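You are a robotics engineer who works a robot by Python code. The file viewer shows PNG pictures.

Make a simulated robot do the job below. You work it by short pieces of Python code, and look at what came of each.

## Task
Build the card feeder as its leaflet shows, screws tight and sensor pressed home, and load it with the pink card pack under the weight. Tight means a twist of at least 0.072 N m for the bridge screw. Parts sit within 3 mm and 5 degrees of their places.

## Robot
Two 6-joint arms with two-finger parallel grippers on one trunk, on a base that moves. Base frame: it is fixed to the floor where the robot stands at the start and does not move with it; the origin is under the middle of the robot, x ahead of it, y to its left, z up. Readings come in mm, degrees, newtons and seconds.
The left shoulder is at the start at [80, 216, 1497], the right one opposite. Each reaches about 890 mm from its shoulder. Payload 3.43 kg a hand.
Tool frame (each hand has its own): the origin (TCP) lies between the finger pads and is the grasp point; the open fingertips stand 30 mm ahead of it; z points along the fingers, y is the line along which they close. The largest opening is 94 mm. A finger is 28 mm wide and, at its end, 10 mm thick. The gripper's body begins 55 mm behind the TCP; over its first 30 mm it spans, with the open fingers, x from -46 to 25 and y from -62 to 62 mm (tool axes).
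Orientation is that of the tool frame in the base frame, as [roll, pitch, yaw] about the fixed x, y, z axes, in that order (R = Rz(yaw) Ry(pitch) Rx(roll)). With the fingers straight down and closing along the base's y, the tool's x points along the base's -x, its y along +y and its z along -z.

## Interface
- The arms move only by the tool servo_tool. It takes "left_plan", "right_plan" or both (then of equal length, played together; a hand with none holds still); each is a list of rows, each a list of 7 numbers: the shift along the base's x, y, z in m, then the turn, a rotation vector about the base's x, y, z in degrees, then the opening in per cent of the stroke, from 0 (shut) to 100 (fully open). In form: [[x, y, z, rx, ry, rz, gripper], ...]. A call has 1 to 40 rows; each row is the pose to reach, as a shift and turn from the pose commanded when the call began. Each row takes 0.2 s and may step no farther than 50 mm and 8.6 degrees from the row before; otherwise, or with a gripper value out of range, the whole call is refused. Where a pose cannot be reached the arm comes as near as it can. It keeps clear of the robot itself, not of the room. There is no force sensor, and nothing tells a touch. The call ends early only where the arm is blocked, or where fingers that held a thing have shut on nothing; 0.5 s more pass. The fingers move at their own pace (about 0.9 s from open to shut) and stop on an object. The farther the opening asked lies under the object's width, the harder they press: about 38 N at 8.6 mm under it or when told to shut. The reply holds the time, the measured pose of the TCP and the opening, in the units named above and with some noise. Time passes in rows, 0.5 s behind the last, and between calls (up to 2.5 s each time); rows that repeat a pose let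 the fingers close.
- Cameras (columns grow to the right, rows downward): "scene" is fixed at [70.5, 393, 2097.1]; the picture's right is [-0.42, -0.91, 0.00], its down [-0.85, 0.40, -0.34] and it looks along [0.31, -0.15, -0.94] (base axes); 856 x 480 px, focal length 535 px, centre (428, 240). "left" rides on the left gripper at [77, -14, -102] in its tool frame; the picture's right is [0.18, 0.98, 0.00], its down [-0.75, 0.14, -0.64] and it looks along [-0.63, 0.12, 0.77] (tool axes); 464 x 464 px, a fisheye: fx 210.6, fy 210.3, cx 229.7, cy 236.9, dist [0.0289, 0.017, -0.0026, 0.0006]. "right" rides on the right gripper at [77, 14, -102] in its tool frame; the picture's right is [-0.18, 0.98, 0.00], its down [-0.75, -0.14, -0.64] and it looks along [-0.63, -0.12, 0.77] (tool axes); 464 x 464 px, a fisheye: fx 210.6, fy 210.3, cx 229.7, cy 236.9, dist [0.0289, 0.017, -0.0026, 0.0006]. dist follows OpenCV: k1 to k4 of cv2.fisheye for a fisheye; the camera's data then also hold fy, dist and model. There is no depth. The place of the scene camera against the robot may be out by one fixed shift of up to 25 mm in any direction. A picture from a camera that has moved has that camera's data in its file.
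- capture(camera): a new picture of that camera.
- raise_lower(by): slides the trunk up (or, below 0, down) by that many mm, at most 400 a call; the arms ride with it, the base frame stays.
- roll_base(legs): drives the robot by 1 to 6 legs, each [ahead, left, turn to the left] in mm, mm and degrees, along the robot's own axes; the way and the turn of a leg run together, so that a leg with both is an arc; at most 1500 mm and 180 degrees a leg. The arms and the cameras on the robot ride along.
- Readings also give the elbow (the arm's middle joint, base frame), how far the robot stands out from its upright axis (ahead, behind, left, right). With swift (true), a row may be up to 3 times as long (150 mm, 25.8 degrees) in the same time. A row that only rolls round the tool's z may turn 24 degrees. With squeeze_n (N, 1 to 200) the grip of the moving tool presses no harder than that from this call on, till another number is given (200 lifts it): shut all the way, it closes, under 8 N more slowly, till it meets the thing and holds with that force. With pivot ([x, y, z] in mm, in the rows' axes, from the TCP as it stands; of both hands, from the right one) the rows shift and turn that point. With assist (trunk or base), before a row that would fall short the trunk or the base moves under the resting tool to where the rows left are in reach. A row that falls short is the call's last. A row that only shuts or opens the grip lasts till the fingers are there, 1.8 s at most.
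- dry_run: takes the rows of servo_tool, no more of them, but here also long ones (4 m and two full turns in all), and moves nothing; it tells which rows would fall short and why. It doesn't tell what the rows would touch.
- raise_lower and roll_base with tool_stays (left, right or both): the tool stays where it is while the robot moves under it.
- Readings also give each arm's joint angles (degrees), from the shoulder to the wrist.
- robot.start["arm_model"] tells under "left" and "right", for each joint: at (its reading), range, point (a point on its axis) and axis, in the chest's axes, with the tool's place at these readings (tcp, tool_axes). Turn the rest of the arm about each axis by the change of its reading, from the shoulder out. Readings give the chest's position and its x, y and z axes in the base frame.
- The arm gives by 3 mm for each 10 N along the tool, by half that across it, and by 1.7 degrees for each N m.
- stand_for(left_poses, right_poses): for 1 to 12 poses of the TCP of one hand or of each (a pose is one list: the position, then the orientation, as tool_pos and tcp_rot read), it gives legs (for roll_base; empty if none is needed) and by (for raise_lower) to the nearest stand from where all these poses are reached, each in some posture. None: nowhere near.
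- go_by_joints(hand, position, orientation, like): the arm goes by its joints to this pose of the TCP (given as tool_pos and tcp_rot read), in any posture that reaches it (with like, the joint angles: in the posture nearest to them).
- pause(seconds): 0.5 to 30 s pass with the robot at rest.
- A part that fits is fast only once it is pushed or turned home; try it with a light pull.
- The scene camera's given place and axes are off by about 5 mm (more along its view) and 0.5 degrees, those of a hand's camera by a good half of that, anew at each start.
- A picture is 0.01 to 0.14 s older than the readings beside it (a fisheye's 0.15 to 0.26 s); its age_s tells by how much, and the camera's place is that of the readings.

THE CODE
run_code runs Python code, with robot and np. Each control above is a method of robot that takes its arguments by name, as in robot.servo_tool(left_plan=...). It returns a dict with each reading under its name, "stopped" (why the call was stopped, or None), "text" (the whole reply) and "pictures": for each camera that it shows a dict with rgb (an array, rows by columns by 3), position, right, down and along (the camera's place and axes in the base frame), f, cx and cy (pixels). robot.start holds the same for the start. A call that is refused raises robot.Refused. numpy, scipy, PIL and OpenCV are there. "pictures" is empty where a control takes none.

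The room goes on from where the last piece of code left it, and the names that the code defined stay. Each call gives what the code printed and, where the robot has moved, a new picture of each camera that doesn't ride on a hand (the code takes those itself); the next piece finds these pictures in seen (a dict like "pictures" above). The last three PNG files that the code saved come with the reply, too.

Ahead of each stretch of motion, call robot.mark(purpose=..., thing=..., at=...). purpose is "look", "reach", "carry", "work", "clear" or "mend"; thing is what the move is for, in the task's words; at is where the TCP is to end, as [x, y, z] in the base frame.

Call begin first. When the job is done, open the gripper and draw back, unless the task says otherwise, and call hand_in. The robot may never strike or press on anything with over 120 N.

Request:
begin()

```text
The code runs in /workdir/runs/start0.
t: 0.0
left_tool_pos: [636.5, -14.7, 1183.0]
left_tcp_rot: [180.0, 0.0, -180.0]
left_finger_gap: 94.0
left_joint angles: [-22.5, 49.0, 0.0, 66.1, 0.0, -115.2, 22.5]
left_elbow: [354.8, 100.4, 1285.7]
right_tool_pos: [447.0, -454.6, 999.7]
right_tcp_rot: [-180.0, 0.0, 180.0]
right_finger_gap: 93.9
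right_joint angles: [33.2, 13.8, 0.0, 92.1, 0.0, -105.9, -33.3]
right_elbow: [180.2, -281.7, 1153.7]
trunk travel left (down, up): [-828.0, 12.0]
robot x, y, heading: [1.0, -0.1, 0.1]
stands out: [687.0, 332.0, 307.0, 518.0]
chest position: [0.5, 0.0, 1496.7]
chest axes: [[1.0, 0.0, -0.0003], [0.0, 1.0, 0.0001], [0.0003, -0.0001, 1.0]]
at 0 s; pictures: scene
```

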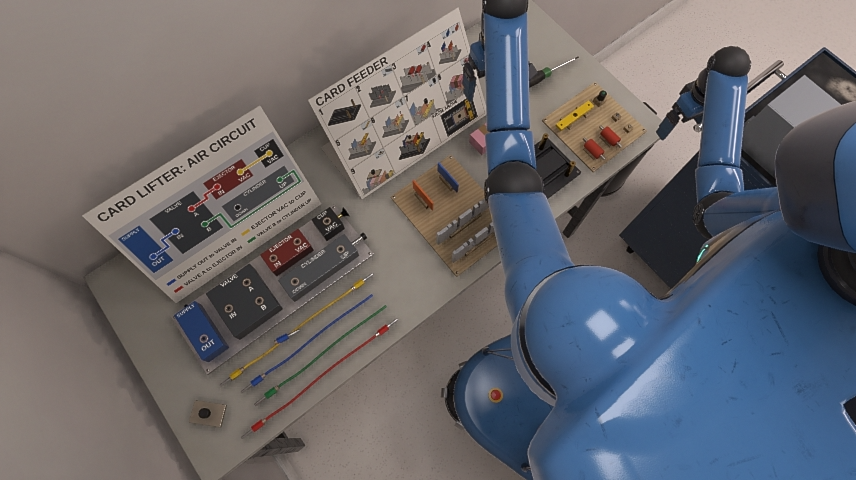

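```python
from PIL import Image
import cv2, json
print(robot.start.keys())
print(robot.start['arm_model'])
print(robot.start['text'])
P={}
for c in ['scene','left','right']:
    r=robot.capture(camera=c)
    p=r['pictures'][c]; P[c]=p
    print({k:v for k,v in p.items() if k!='rgb'})
    im=Image.fromarray(p['rgb'])
    im.save(f'{c}0_raw.png')
for c in ['scene','left','right']:
    im=Image.fromarray(P[c]['rgb'])
    im.resize((im.width*2,im.height*2),Image.LANCZOS).save(f'{c}0.png')
```

```text
dict_keys(['stopped', 'text', 't', 'left_tool_pos', 'left_tcp_rot', 'left_finger_gap', 'left_joint angles', 'left_elbow', 'right_tool_pos', 'right_tcp_rot', 'right_finger_gap', 'right_joint angles', 'right_elbow', 'trunk travel left (down, up)', 'robot x, y, heading', 'stands out', 'chest position', 'chest axes', 'pictures', 'arm_model'])
{'left': {'at': [-22.52, 49.04, 0.0, 66.15, -0.01, -115.17, 22.5], 'range': [[-107.0, 107.0], [-66.0, 124.0], [0.0, 0.0], [2.0, 147.0], [-164.0, 164.0], [-115.0, 115.0], [-172.0, 172.0]], 'point': [[79.6, 215.8, 102.1], [79.6, 215.8, 0.2], [155.5, 184.3, -71.0], [354.9, 101.6, -209.4], [454.4, 60.4, -199.6], [634.9, -14.5, -107.6], [634.9, -14.5, -177.6]], 'axis': [[-0.0003, 0.0001, 1.0], [-0.3831, -0.9237, 0.0], [0.0, 0.0, 0.0], [-0.3831, -0.9237, 0.0], [-0.8358, 0.3466, -0.4258], [-0.383, -0.9238, -0.0002], [-0.0007, 0.0, 1.0]], 'slides': [False, False, False, False, False, False, False], 'tcp': [635.0, -14.5, -312.6], 'tool_axes': [[-1.0, 0.0002, -0.0007], [0.0002, 1.0, 0.0], [0.0007, 0.0, -1.0]]}, 'right': {'at': [33.25, 13.82, 0.0, 92.11, -0.01, -105.92, -33.25], 'range': [[-107.0, 107.0], [-66.0, 124.0], [0.0, 0.0], [2.0, 147.0], [-164.0, 164.0], [-115.0, 115.0], [-172.0, 172.0]], 'point': [[79.6, -215.5, 102.1], [79.6, -215.5, 0.3], [101.3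, -229.7, -105.3], [182.1, -282.7, -342.8], [272.4, -341.8, -350.5], [446.0, -455.7, -291.2], [446.0, -455.7, -361.2]], 'axis': [[0.0003, -0.0001, -1.0], [-0.5483, -0.8363, -0.0001], [0.0, 0.0, 0.0], [-0.5483, -0.8363, -0.0001], [0.8041, -0.5272, 0.2746], [-0.5483, -0.8363, 0.0], [0.0002, -0.0002, -1.0]], 'slides': [False, False, False, False, False, False, False], 'tcp': [446.0, -455.7, -496.2], 'tool_axes': [[-1.0, 0.0, -0.0002], [0.0, 1.0, -0.0002], [0.0002, -0.0002, -1.0]]}}
t: 0.0
left_tool_pos: [636.5, -14.7, 1183.0]
left_tcp_rot: [180.0, 0.0, -180.0]
left_finger_gap: 94.0
left_joint angles: [-22.5, 49.0, 0.0, 66.1, 0.0, -115.2, 22.5]
left_elbow: [354.8, 100.4, 1285.7]
right_tool_pos: [447.0, -454.6, 999.7]
right_tcp_rot: [-180.0, 0.0, 180.0]
right_finger_gap: 93.9
right_joint angles: [33.2, 13.8, 0.0, 92.1, 0.0, -105.9, -33.3]
right_elbow: [180.2, -281.7, 1153.7]
trunk travel left (down, up): [-828.0, 12.0]
robot x, y, heading: [1.0, -0.1, 0.1]
stands out: [687.0, 332.0, 307.0, 518.0]
chest position: [0.5, 0.0, 1496.7]
chest axes: [[1.0, 0.0, -0.0003], [0.0, 1.0, 0.0001], [0.0003, -0.0001, 1.0]]
{'position': array([  70.5,  393. , 2097.1]), 'right': array([-0.4229, -0.9062,  0.    ]), 'down': array([-0.8506,  0.397 , -0.3448]), 'along': array([ 0.3125, -0.1458, -0.9387]), 'f': 534.9, 'cx': 428.0, 'cy': 240.0, 'age_s': 0.082}
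{'position': array([ 557.9,  -28.9, 1285.3]), 'right': array([-1.824e-01,  9.833e-01,  2.000e-04]), 'down': array([0.7532, 0.1396, 0.6427]), 'along': array([ 0.632 ,  0.1173, -0.7661]), 'f': 210.6, 'cx': 229.7, 'cy': 236.9, 'fy': 210.3, 'dist': array([ 0.0289,  0.017 , -0.0026,  0.0006]), 'model': 'fisheye', 'age_s': 0.204}
{'position': array([ 369.3, -441.1, 1100.1]), 'right': array([0.1857, 0.9826, 0.0014]), 'down': array([ 0.7535, -0.1433,  0.6417]), 'along': array([ 0.6307, -0.1181, -0.767 ]), 'f': 210.6, 'cx': 229.7, 'cy': 236.9, 'fy': 210.3, 'dist': array([ 0.0289,  0.017 , -0.0026,  0.0006]), 'model': 'fisheye', 'age_s': 0.187}
at 0 s; pictures: scene0.png, left0.png, right0.png
```

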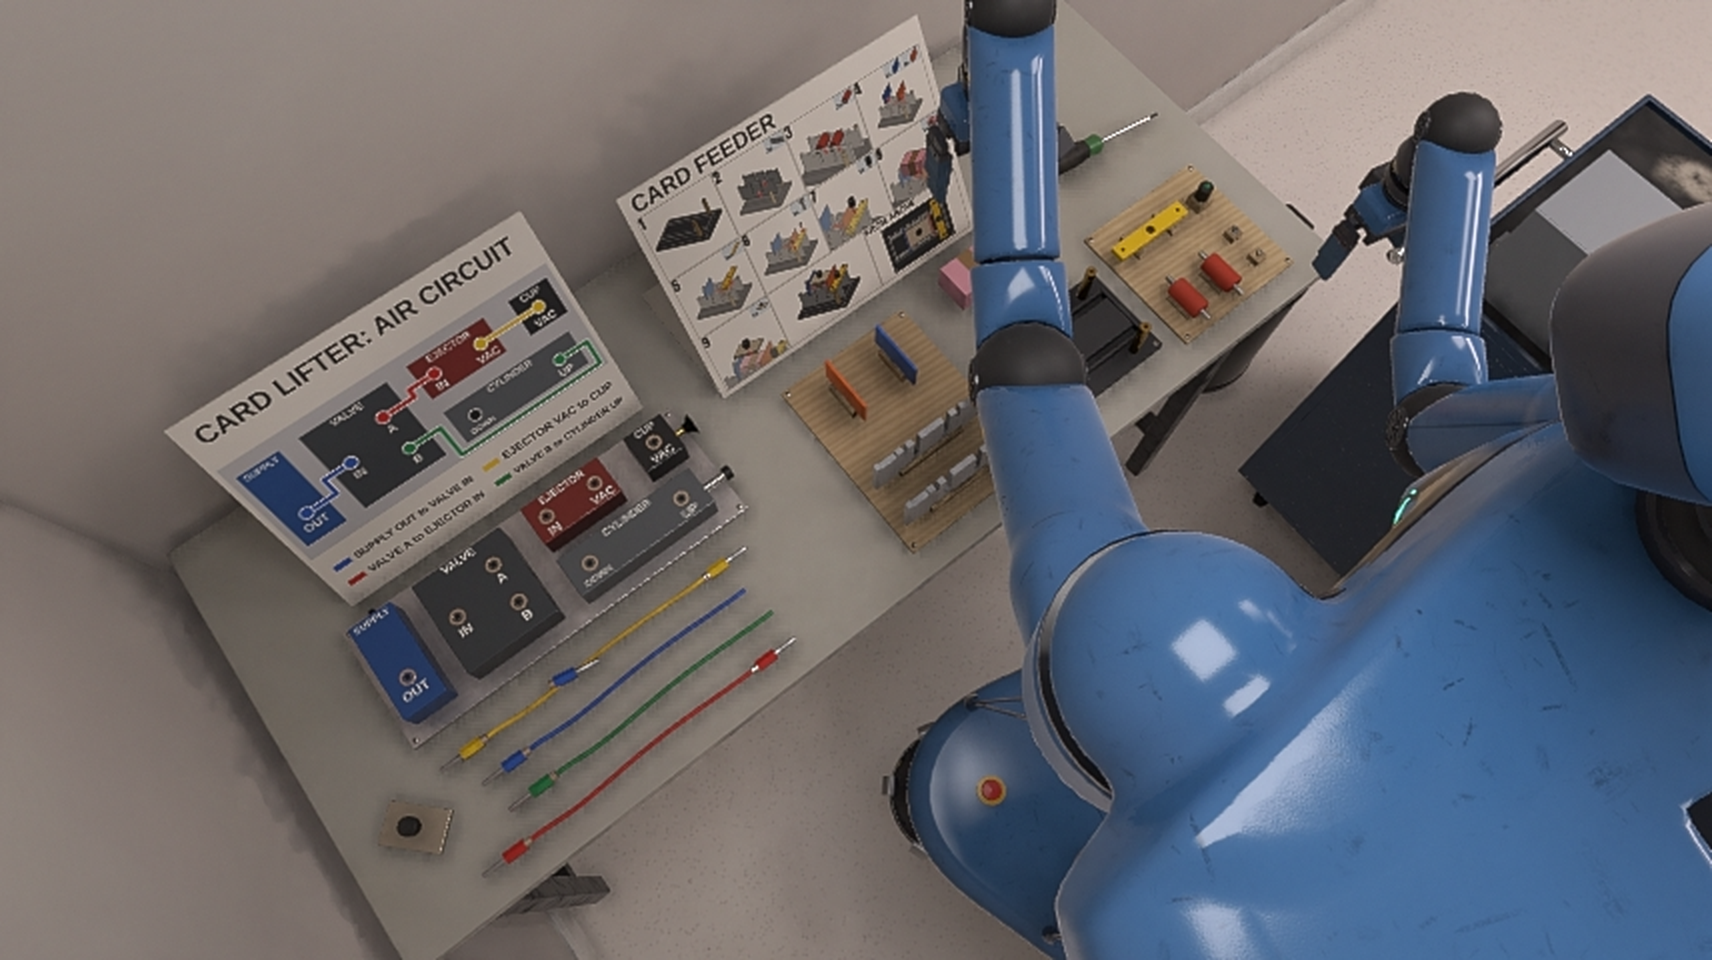

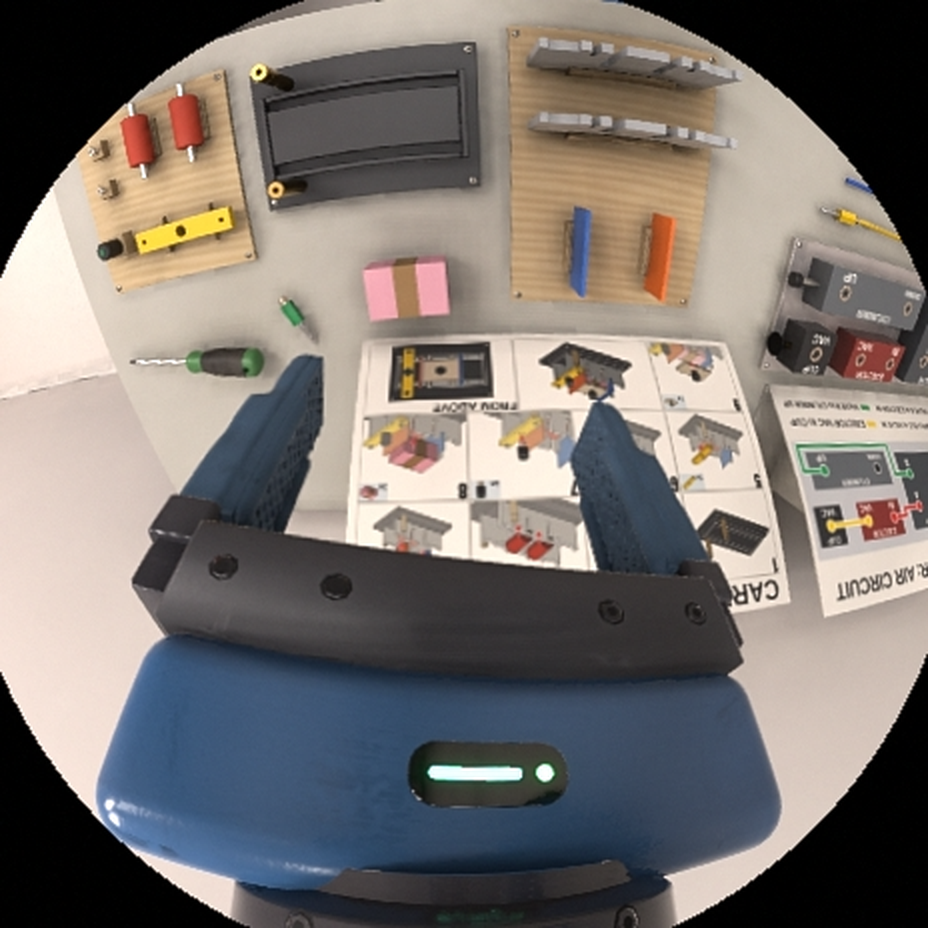

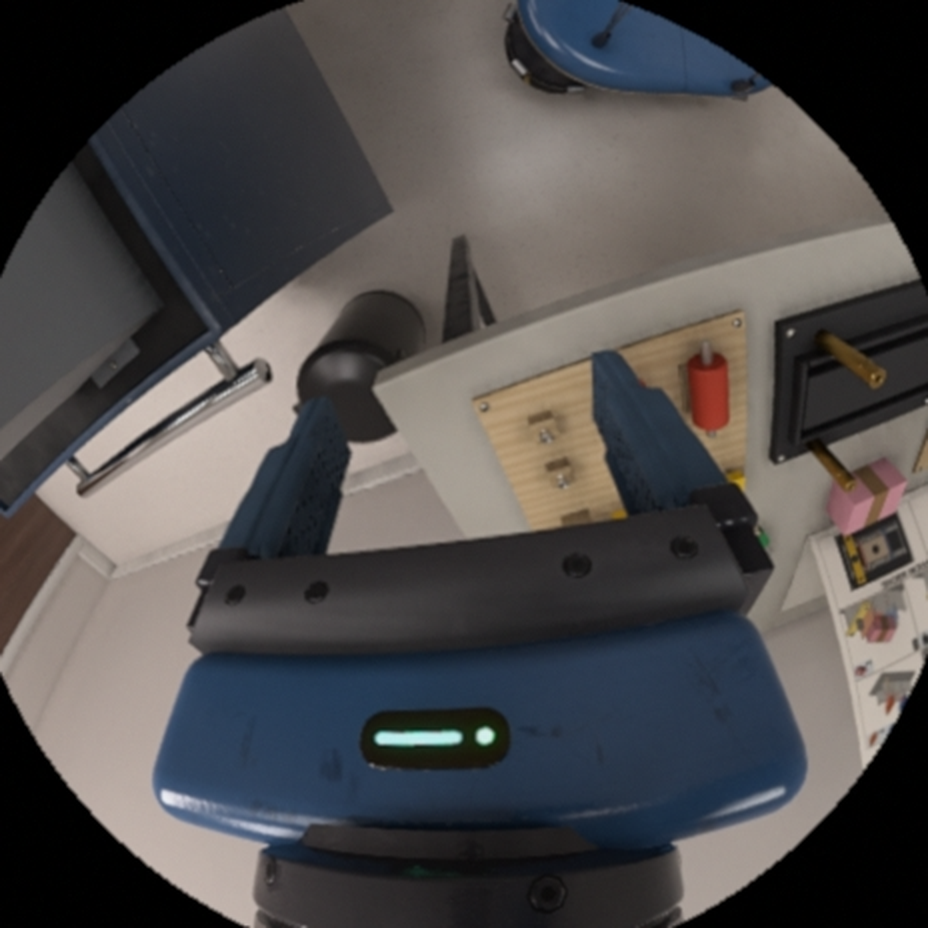

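```python
from scipy.spatial.transform import Rotation as Rot
from scipy.optimize import least_squares
import pickle, time
def camR(p):
    R=np.array([p['right'],p['down'],p['along']],float).T
    u,s,vt=np.linalg.svd(R); return u@vt
def proj(p,X):
    X=np.asarray(X,float); sh=X.shape[:-1]
    c=(X.reshape(-1,3)-p['position'])@camR(p)
    if p.get('model')=='fisheye':
        r=np.hypot(c[:,0],c[:,1]); th=np.arctan2(r,c[:,2]); k=p['dist']
        td=th*(1+k[0]*th**2+k[1]*th**4+k[2]*th**6+k[3]*th**8)
        s=td/np.maximum(r,1e-9)
        uv=np.stack([p['f']*c[:,0]*s+p['cx'],p['fy']*c[:,1]*s+p['cy']],1)
    else:
        uv=np.stack([p['f']*c[:,0]/c[:,2]+p['cx'],p['f']*c[:,1]/c[:,2]+p['cy']],1)
    return uv.reshape(sh+(2,))
def ray(p,u,v):
    if p.get('model')=='fisheye':
        x=(u-p['cx'])/p['f']; y=(v-p['cy'])/p['fy']; td=np.hypot(x,y); k=p['dist']; th=td
        for _ in range(20):
            th=th-(th*(1+k[0]*th**2+k[1]*th**4+k[2]*th**6+k[3]*th**8)-td)/(1+3*k[0]*th**2+5*k[1]*th**4+7*k[2]*th**6+9*k[3]*th**8)
        d=np.array([np.sin(th)*x/max(td,1e-9),np.sin(th)*y/max(td,1e-9),np.cos(th)])
    else:
        d=np.array([(u-p['cx'])/p['f'],(v-p['cy'])/p['f'],1.]); d/=np.linalg.norm(d)
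    return camR(p)@d
def onz(p,u,v,z):
    d=ray(p,u,v); o=p['position']; return o+d*(z-o[2])/d[2]
def tri(obs):
    A=np.zeros((3,3)); b=np.zeros(3)
    for p,u,v in obs:
        d=ray(p,u,v); M=np.eye(3)-np.outer(d,d); A+=M; b+=M@p['position']
    X=np.linalg.solve(A,b)
    X=least_squares(lambda X:np.concatenate([proj(p,X)-[u,v] for p,u,v in obs]),X).x
    return X,[np.round(proj(p,X)-[u,v],1).tolist() for p,u,v in obs]
def cap(c,n=6):
    ps=[robot.capture(camera=c) for _ in range(n)]
    q=[r['pictures'][c] for r in ps]
    p=dict(q[-1])
    p['rgb']=np.mean([x['rgb'].astype(np.float32) for x in q],0)
    for k in ['position','right','down','along']:
        p[k]=np.mean([x[k] for x in q],0)
    p['sd']=np.std([x['position'] for x in q],0)
    if c!='scene' and c+'_tool_pos' in ps[-1]:
        p['tcp']=np.mean([r[c+'_tool_pos'] for r in ps],0)
        p['R']=Rot.from_euler('xyz',[r[c+'_tcp_rot'] for r in ps],degrees=True).mean().as_matrix()
        p['gap']=np.mean([r[c+'_finger_gap'] for r in ps])
    p['cam']=c
    return p
def u8(a): return np.clip(a,0,255).astype(np.uint8)
def save(a,name): Image.fromarray(u8(a)).save(name)
def crop(p,u0,v0,u1,v1,s,name=None,grid=10,gam=1.0):
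    U,V=np.meshgrid(u0+np.arange(int((u1-u0)*s))/s,v0+np.arange(int((v1-v0)*s))/s)
    a=cv2.remap(p['rgb'].astype(np.float32),U.astype(np.float32),V.astype(np.float32),cv2.INTER_CUBIC)
    a=u8(255*(np.clip(a,0,255)/255)**gam).copy()
    if grid:
        for u in range(int(np.ceil(u0/grid))*grid,int(u1),grid):
            x=int((u-u0)*s); cv2.line(a,(x,0),(x,6),(0,255,255),1); cv2.putText(a,str(u),(x-10,18),0,0.35,(0,255,255),1)
        for v in range(int(np.ceil(v0/grid))*grid,int(v1),grid):
            y=int((v-v0)*s); cv2.line(a,(0,y),(6,y),(0,255,255),1); cv2.putText(a,str(v),(8,y+4),0,0.35,(0,255,255),1)
    if name: save(a,name)
    return a
r=robot.capture(camera='left'); print(r['text'])
S0=cap('scene',12); L0=cap('left',12); R0=cap('right',12)
print(L0['sd'],L0['position'],R0['position'])
crop(S0,300,0,500,200,6,'a.png')
crop(L0,20,0,400,230,4,'b.png',20)
crop(S0,370,40,680,290,5,'c.png',20)
```

```text
taken
[1.13686838e-13 3.55271368e-15 2.27373675e-13] [ 557.9  -28.9 1285.3] [ 369.3 -441.1 1100.1]
at 0 s; pictures: a.png, b.png, c.png
```

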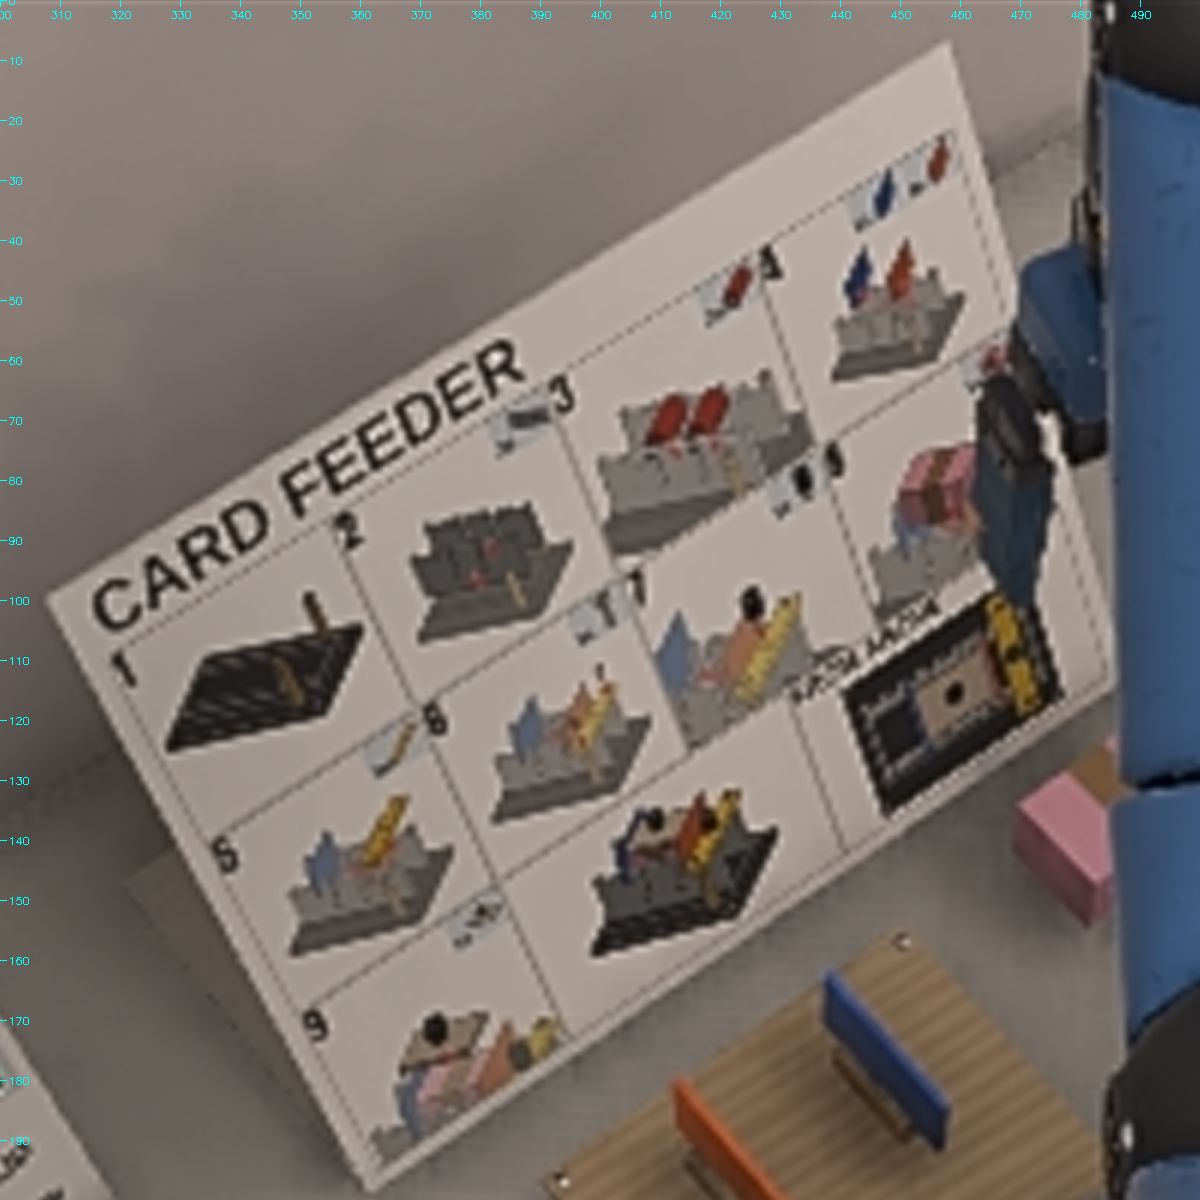

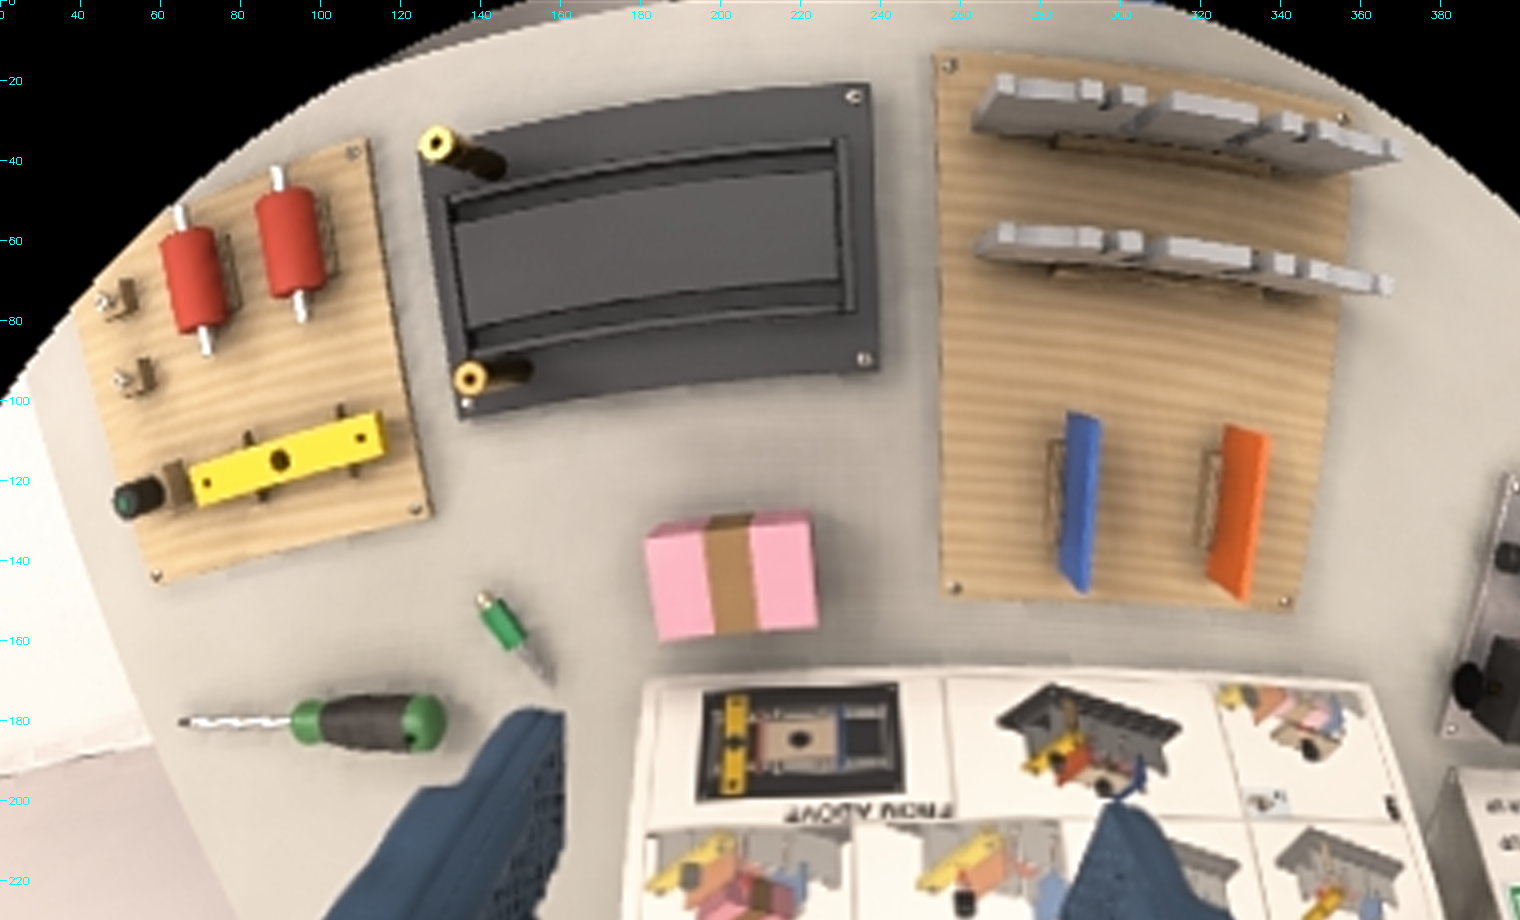

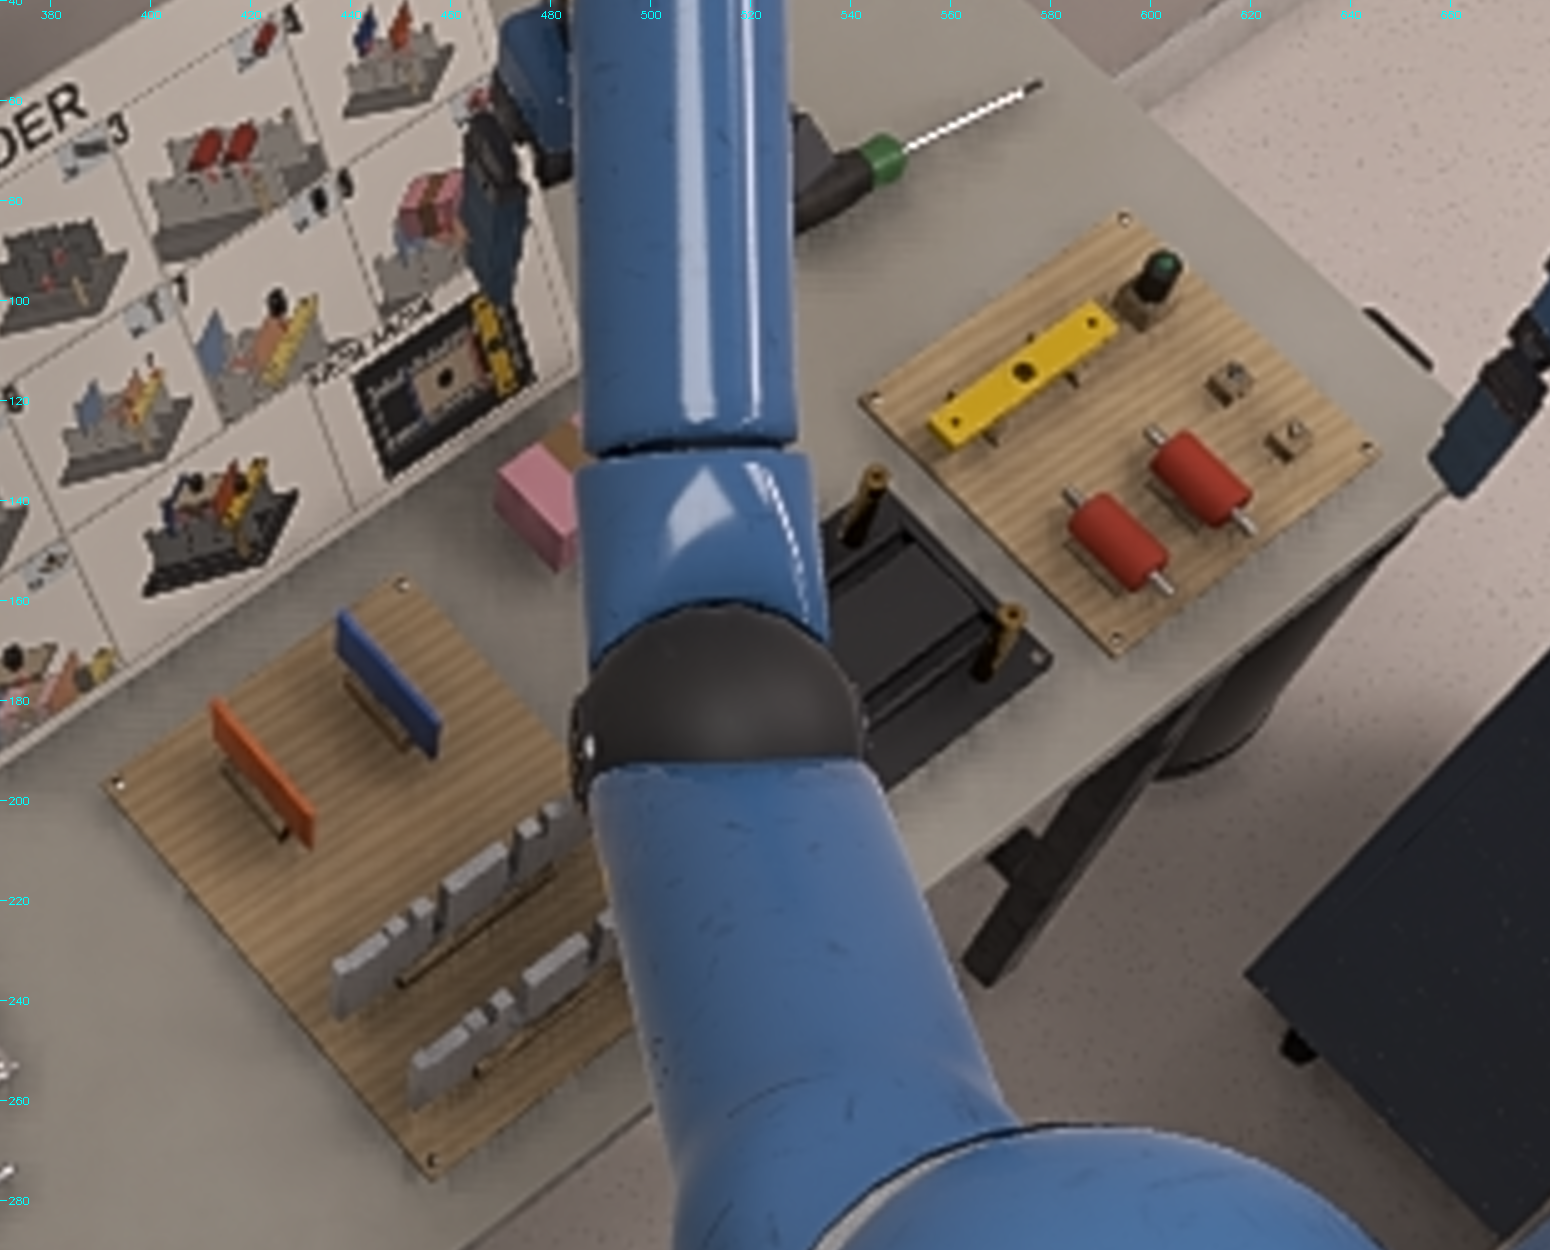

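```python
crop(R0,220,120,464,300,6,'a.png',10)
crop(L0,30,10,250,170,7,'b.png',10)
crop(L0,240,0,390,160,8,'c.png',10)
```

```text
at 0 s; pictures: a.png, b.png, c.png
```

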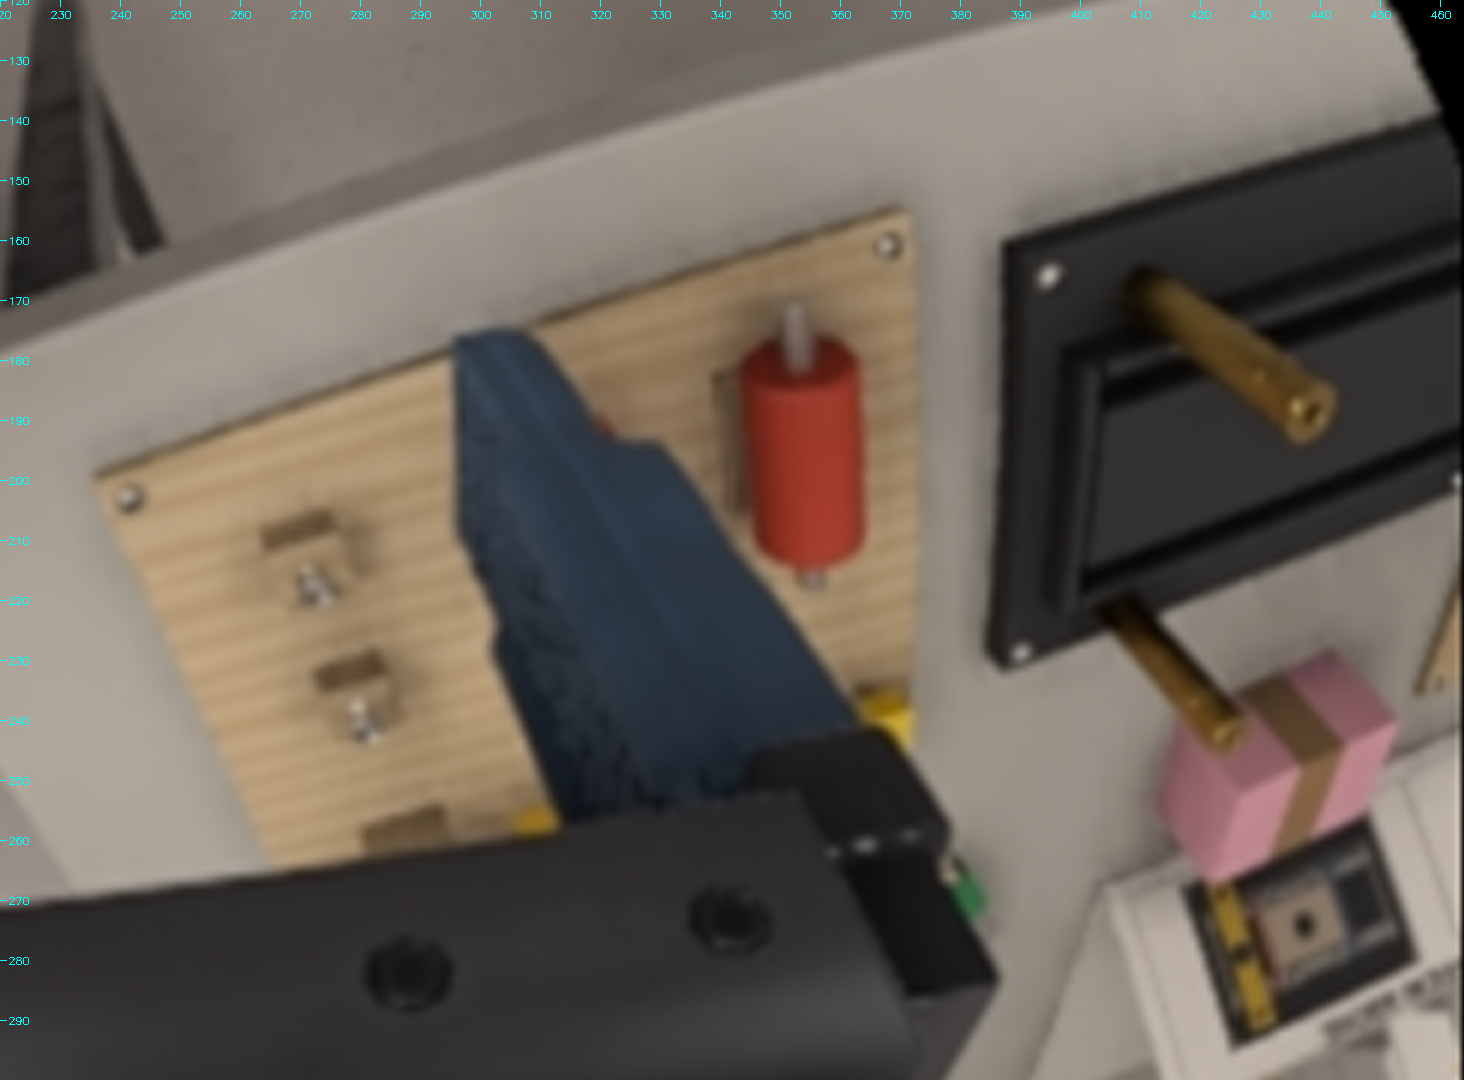

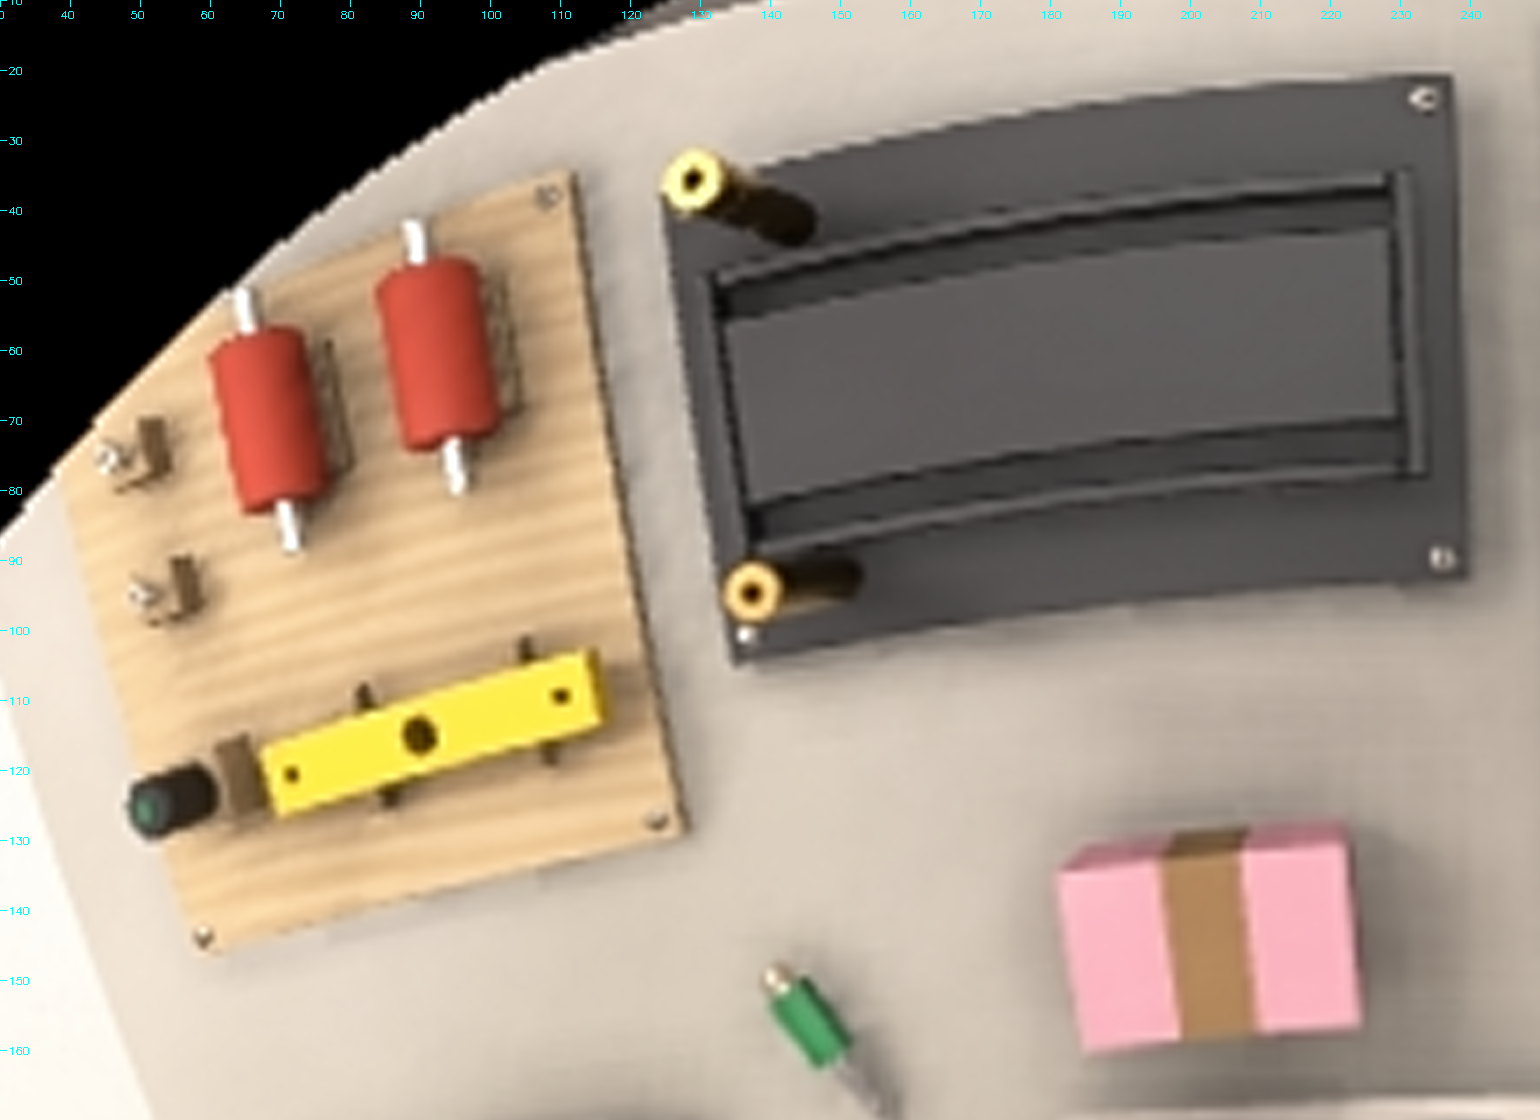

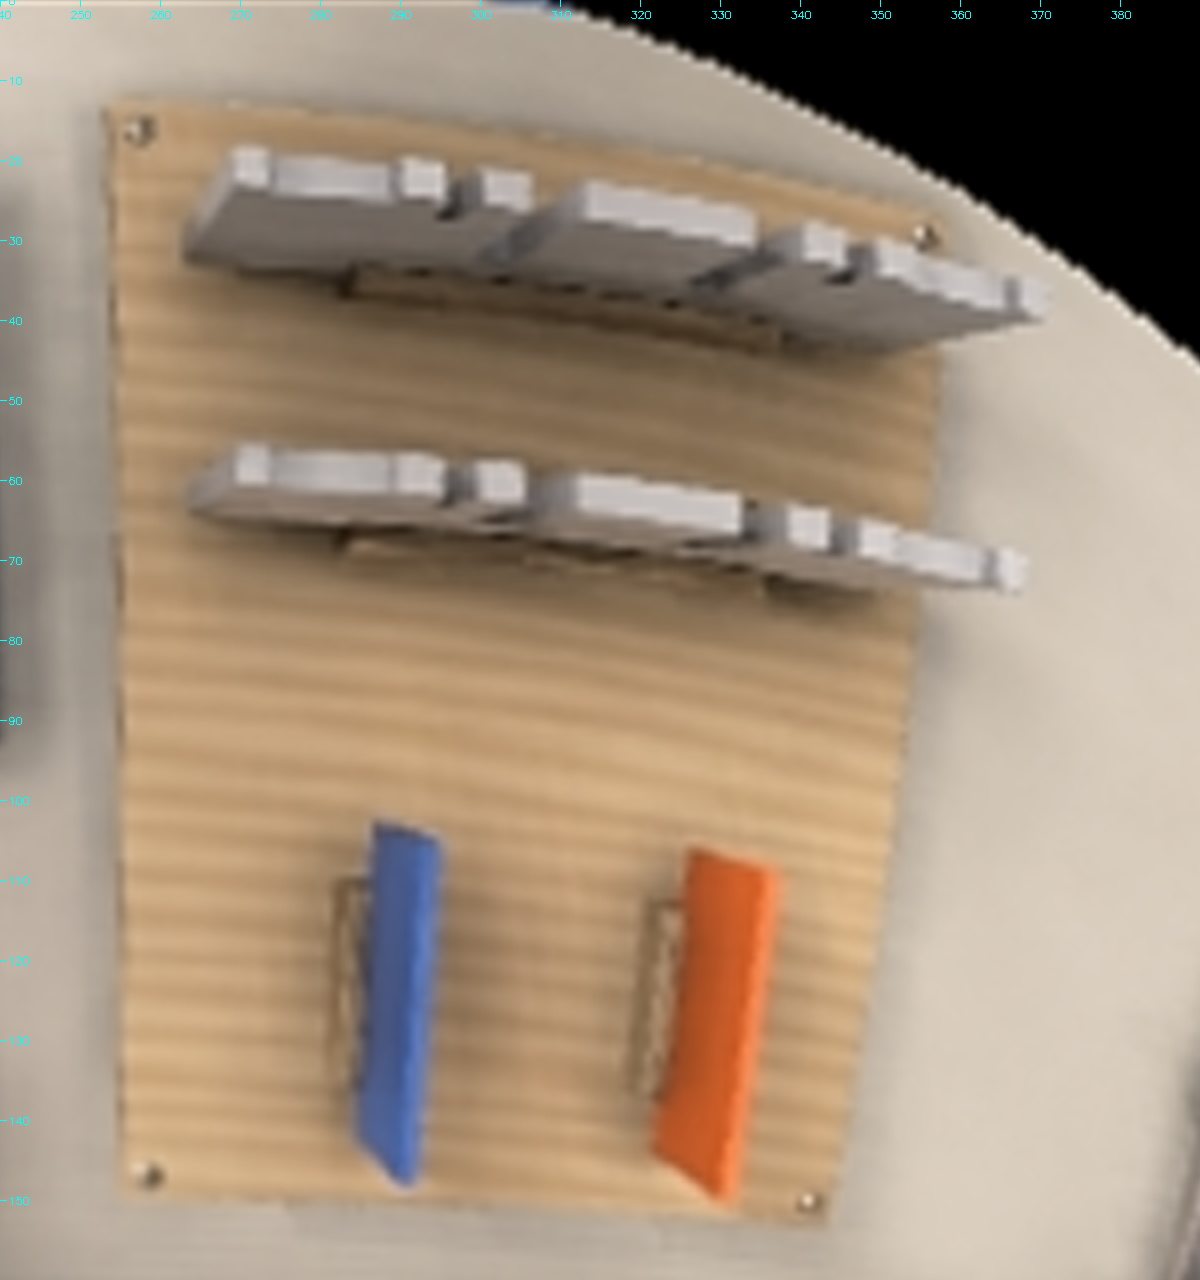

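```python
IM={'S0':S0,'L0':L0,'R0':R0}
OBS={'S0':{'rt_fl':(545.4,120.2),'rt_fr':(595,83.6),'rt_nr':(643.4,129.4),'rt_nl':(593.2,167.6),'post_n':(572.4,162.8),'post_f':(545.4,135.2),'b_nr':(577.6,171.4),
'lt_fr':(450.4,157.2),'lt_fl':(393.6,196.8),'lt_nl':(456.6,272),'sc_f':(617.2,114.6),'sc_n':(629.2,126),'br_l':(561,124.4),'br_c':(574.8,114.4),'br_r':(588.4,104.4),'sens':(603.2,92.2)},
'L0':{'rt_nl':(108.3,38),'rt_fl':(123.9,127.3),'rt_fr':(59.1,143.9),'post_n':(128.9,35.7),'post_f':(137.4,94.6),'b_nl':(233.4,24),'b_fl':(236.1,89.7),'b_fr':(136.6,100.9),'sc_n':(45.7,75.4),'sc_f':(50.4,95),
'br_l':(110.1,109.3),'br_c':(90,115),'br_r':(71.7,120.6),'sens':(50.9,125.7),'lt_nr':(257.4,16.3),'lt_nl':(355.8,29.4),'lt_fr':(258.6,147),'lt_fl':(341.1,150.3)},
'R0':{'rt_nr':(241.5,203),'rt_nl':(368,160.8),'b_nr':(394.8,165.8),'b_fr':(390.2,228.8),'post_n':(438,188.3),'post_f':(424.3,242.3),'sc_n':(272.8,218.3),'sc_f':(281,240.7)}}
np.set_printoptions(precision=2,suppress=True,linewidth=160)
names=sorted({n for o in OBS.values() for n in o})
for n in names:
    o=[(IM[k],*OBS[k][n]) for k in OBS if n in OBS[k]]
    if len(o)>1: print(n,[k for k in OBS if n in OBS[k]],*tri(o))
```

```text
b_fr ['L0', 'R0'] [ 600.35 -202.75  862.05] [[0.5, -0.7], [-0.4, 0.7]]
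b_nr ['S0', 'R0'] [ 483.45 -227.43  861.25] [[0.7, 2.1], [-0.1, 1.2]]
br_c ['S0', 'L0'] [ 626.36 -291.46  893.82] [[0.1, -0.1], [0.1, -0.0]]
br_l ['S0', 'L0'] [ 615.29 -244.29  894.16] [[0.4, -0.3], [0.3, -0.0]]
br_r ['S0', 'L0'] [ 637.05 -338.59  894.5 ] [[-0.1, 0.2], [-0.1, 0.1]]
lt_fl ['S0', 'L0'] [622.92 230.17 860.95] [[0.5, 0.5], [0.0, 0.6]]
lt_fr ['S0', 'L0'] [663.61  50.45 862.41] [[0.5, 0.4], [0.1, 0.5]]
lt_nl ['S0', 'L0'] [375.96 172.55 865.08] [[0.8, 0.3], [0.3, 0.6]]
post_f ['S0', 'L0', 'R0'] [ 585.06 -176.56  922.32] [[1.2, 2.0], [0.7, 0.2], [-0.4, 1.5]]
post_n ['S0', 'L0', 'R0'] [ 487.18 -198.69  923.65] [[1.7, 2.2], [0.6, 0.4], [-0.1, 1.3]]
rt_fl ['S0', 'L0'] [ 656.63 -228.14  866.2 ] [[0.5, -0.2], [0.4, 0.0]]
rt_fr ['S0', 'L0'] [ 694.93 -400.31  875.59] [[-0.1, 0.5], [-0.3, 0.3]]
rt_nl ['S0', 'L0', 'R0'] [ 475.7  -273.21  857.36] [[1.5, 2.4], [0.5, 0.1], [-0.0, 1.5]]
rt_nr ['S0', 'R0'] [ 518.93 -452.95  852.64] [[0.2, 2.9], [-0.2, 1.5]]
sc_f ['S0', 'L0', 'R0'] [ 581.01 -404.83  872.78] [[1.1, 2.0], [1.7, -0.5], [-0.5, 2.0]]
sc_n ['S0', 'L0', 'R0'] [ 537.35 -414.52  873.7 ] [[1.2, 1.9], [1.5, -0.5], [-0.3, 1.8]]
sens ['S0', 'L0'] [ 641.84 -379.15  916.11] [[-0.1, 0.6], [-0.3, 0.3]]
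at 0 s; pictures: none, as the robot has not moved
```

```python
BL=tri([(S0,361.7,198.7),(L0,362,170.5)]); TL=tri([(S0,307.8,99.5),(L0,394,301)]); print(BL,TL)
BL=BL[0];TL=TL[0]
BR=onz(L0,181.3,169.5,BL[2]); print(BR, np.linalg.norm(BR-BL), np.linalg.norm(TL-BL))
def plane_view(p,O,ex,ey,w,h,s,gam=1.0):
    a,b=np.meshgrid(np.arange(int(w*s))/s,np.arange(int(h*s))/s)
    X=np.asarray(O)+a[...,None]*np.asarray(ex)+b[...,None]*np.asarray(ey)
    uv=proj(p,X).astype(np.float32)
    im=cv2.remap(p['rgb'].astype(np.float32),uv[...,0],uv[...,1],cv2.INTER_CUBIC)
    return u8(255*(np.clip(im,0,255)/255)**gam).copy()
def unit(v): v=np.asarray(v,float); return v/np.linalg.norm(v)
lex=unit(BR-BL); ley=unit(BL-TL); print(lex,ley,lex@ley)
save(plane_view(S0,TL,lex,ley,400,300,3.5),'a.png')
save(plane_view(L0,TL,lex,ley,400,300,3.5),'b.png')
TH=12.7
def setTH(t):
    global TH,eU,eV,eZ
    TH=t; a=np.radians(t); eU=np.array([np.cos(a),np.sin(a),0]); eV=np.array([-np.sin(a),np.cos(a),0]); eZ=np.array([0,0,1.])
setTH(12.7)
def W(u,v,z): return u*eU+v*eV+z*eZ
def T(X): X=np.asarray(X); return np.stack([X@eU,X@eV,X@eZ],-1)
def top(p,u0,u1,v0,v1,z,s,name=None,grid=20,gam=1.0):
    a=plane_view(p,W(u1,v1,z),-eV,-eU,v1-v0,u1-u0,s,gam)
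    for v in range(int(np.ceil(v0/grid))*grid,int(v1),grid):
        x=int(round((v1-v)*s)); cv2.line(a,(x,0),(x,6),(0,255,255),1); cv2.putText(a,str(v),(x-12,18),0,0.35,(0,255,255),1)
        for u in range(int(np.ceil(u0/grid))*grid,int(u1),grid):
            y=int(round((u1-u)*s)); cv2.circle(a,(x,y),1,(0,255,255),-1)
    for u in range(int(np.ceil(u0/grid))*grid,int(u1),grid):
        y=int(round((u1-u)*s)); cv2.line(a,(0,y),(6,y),(0,255,255),1); cv2.putText(a,str(u),(8,y+4),0,0.35,(0,255,255),1)
    if name: save(a,name)
    return a
top(S0,300,950,-700,950,858,1,'c.png',50);
```

```text
(array([651.29, 305.7 , 862.14]), [[0.5, 0.7], [-0.0, 0.8]]) (array([ 797.34,  339.62, 1119.17]), [[0.0, 0.3], [-0.1, 0.2]])
[ 739.92 -100.75  862.14] 416.006996134011 297.5629413328068
[ 0.21 -0.98  0.  ] [-0.49 -0.11 -0.86] 0.006816311087813609
at 0 s; pictures: a.png, b.png, c.png
```

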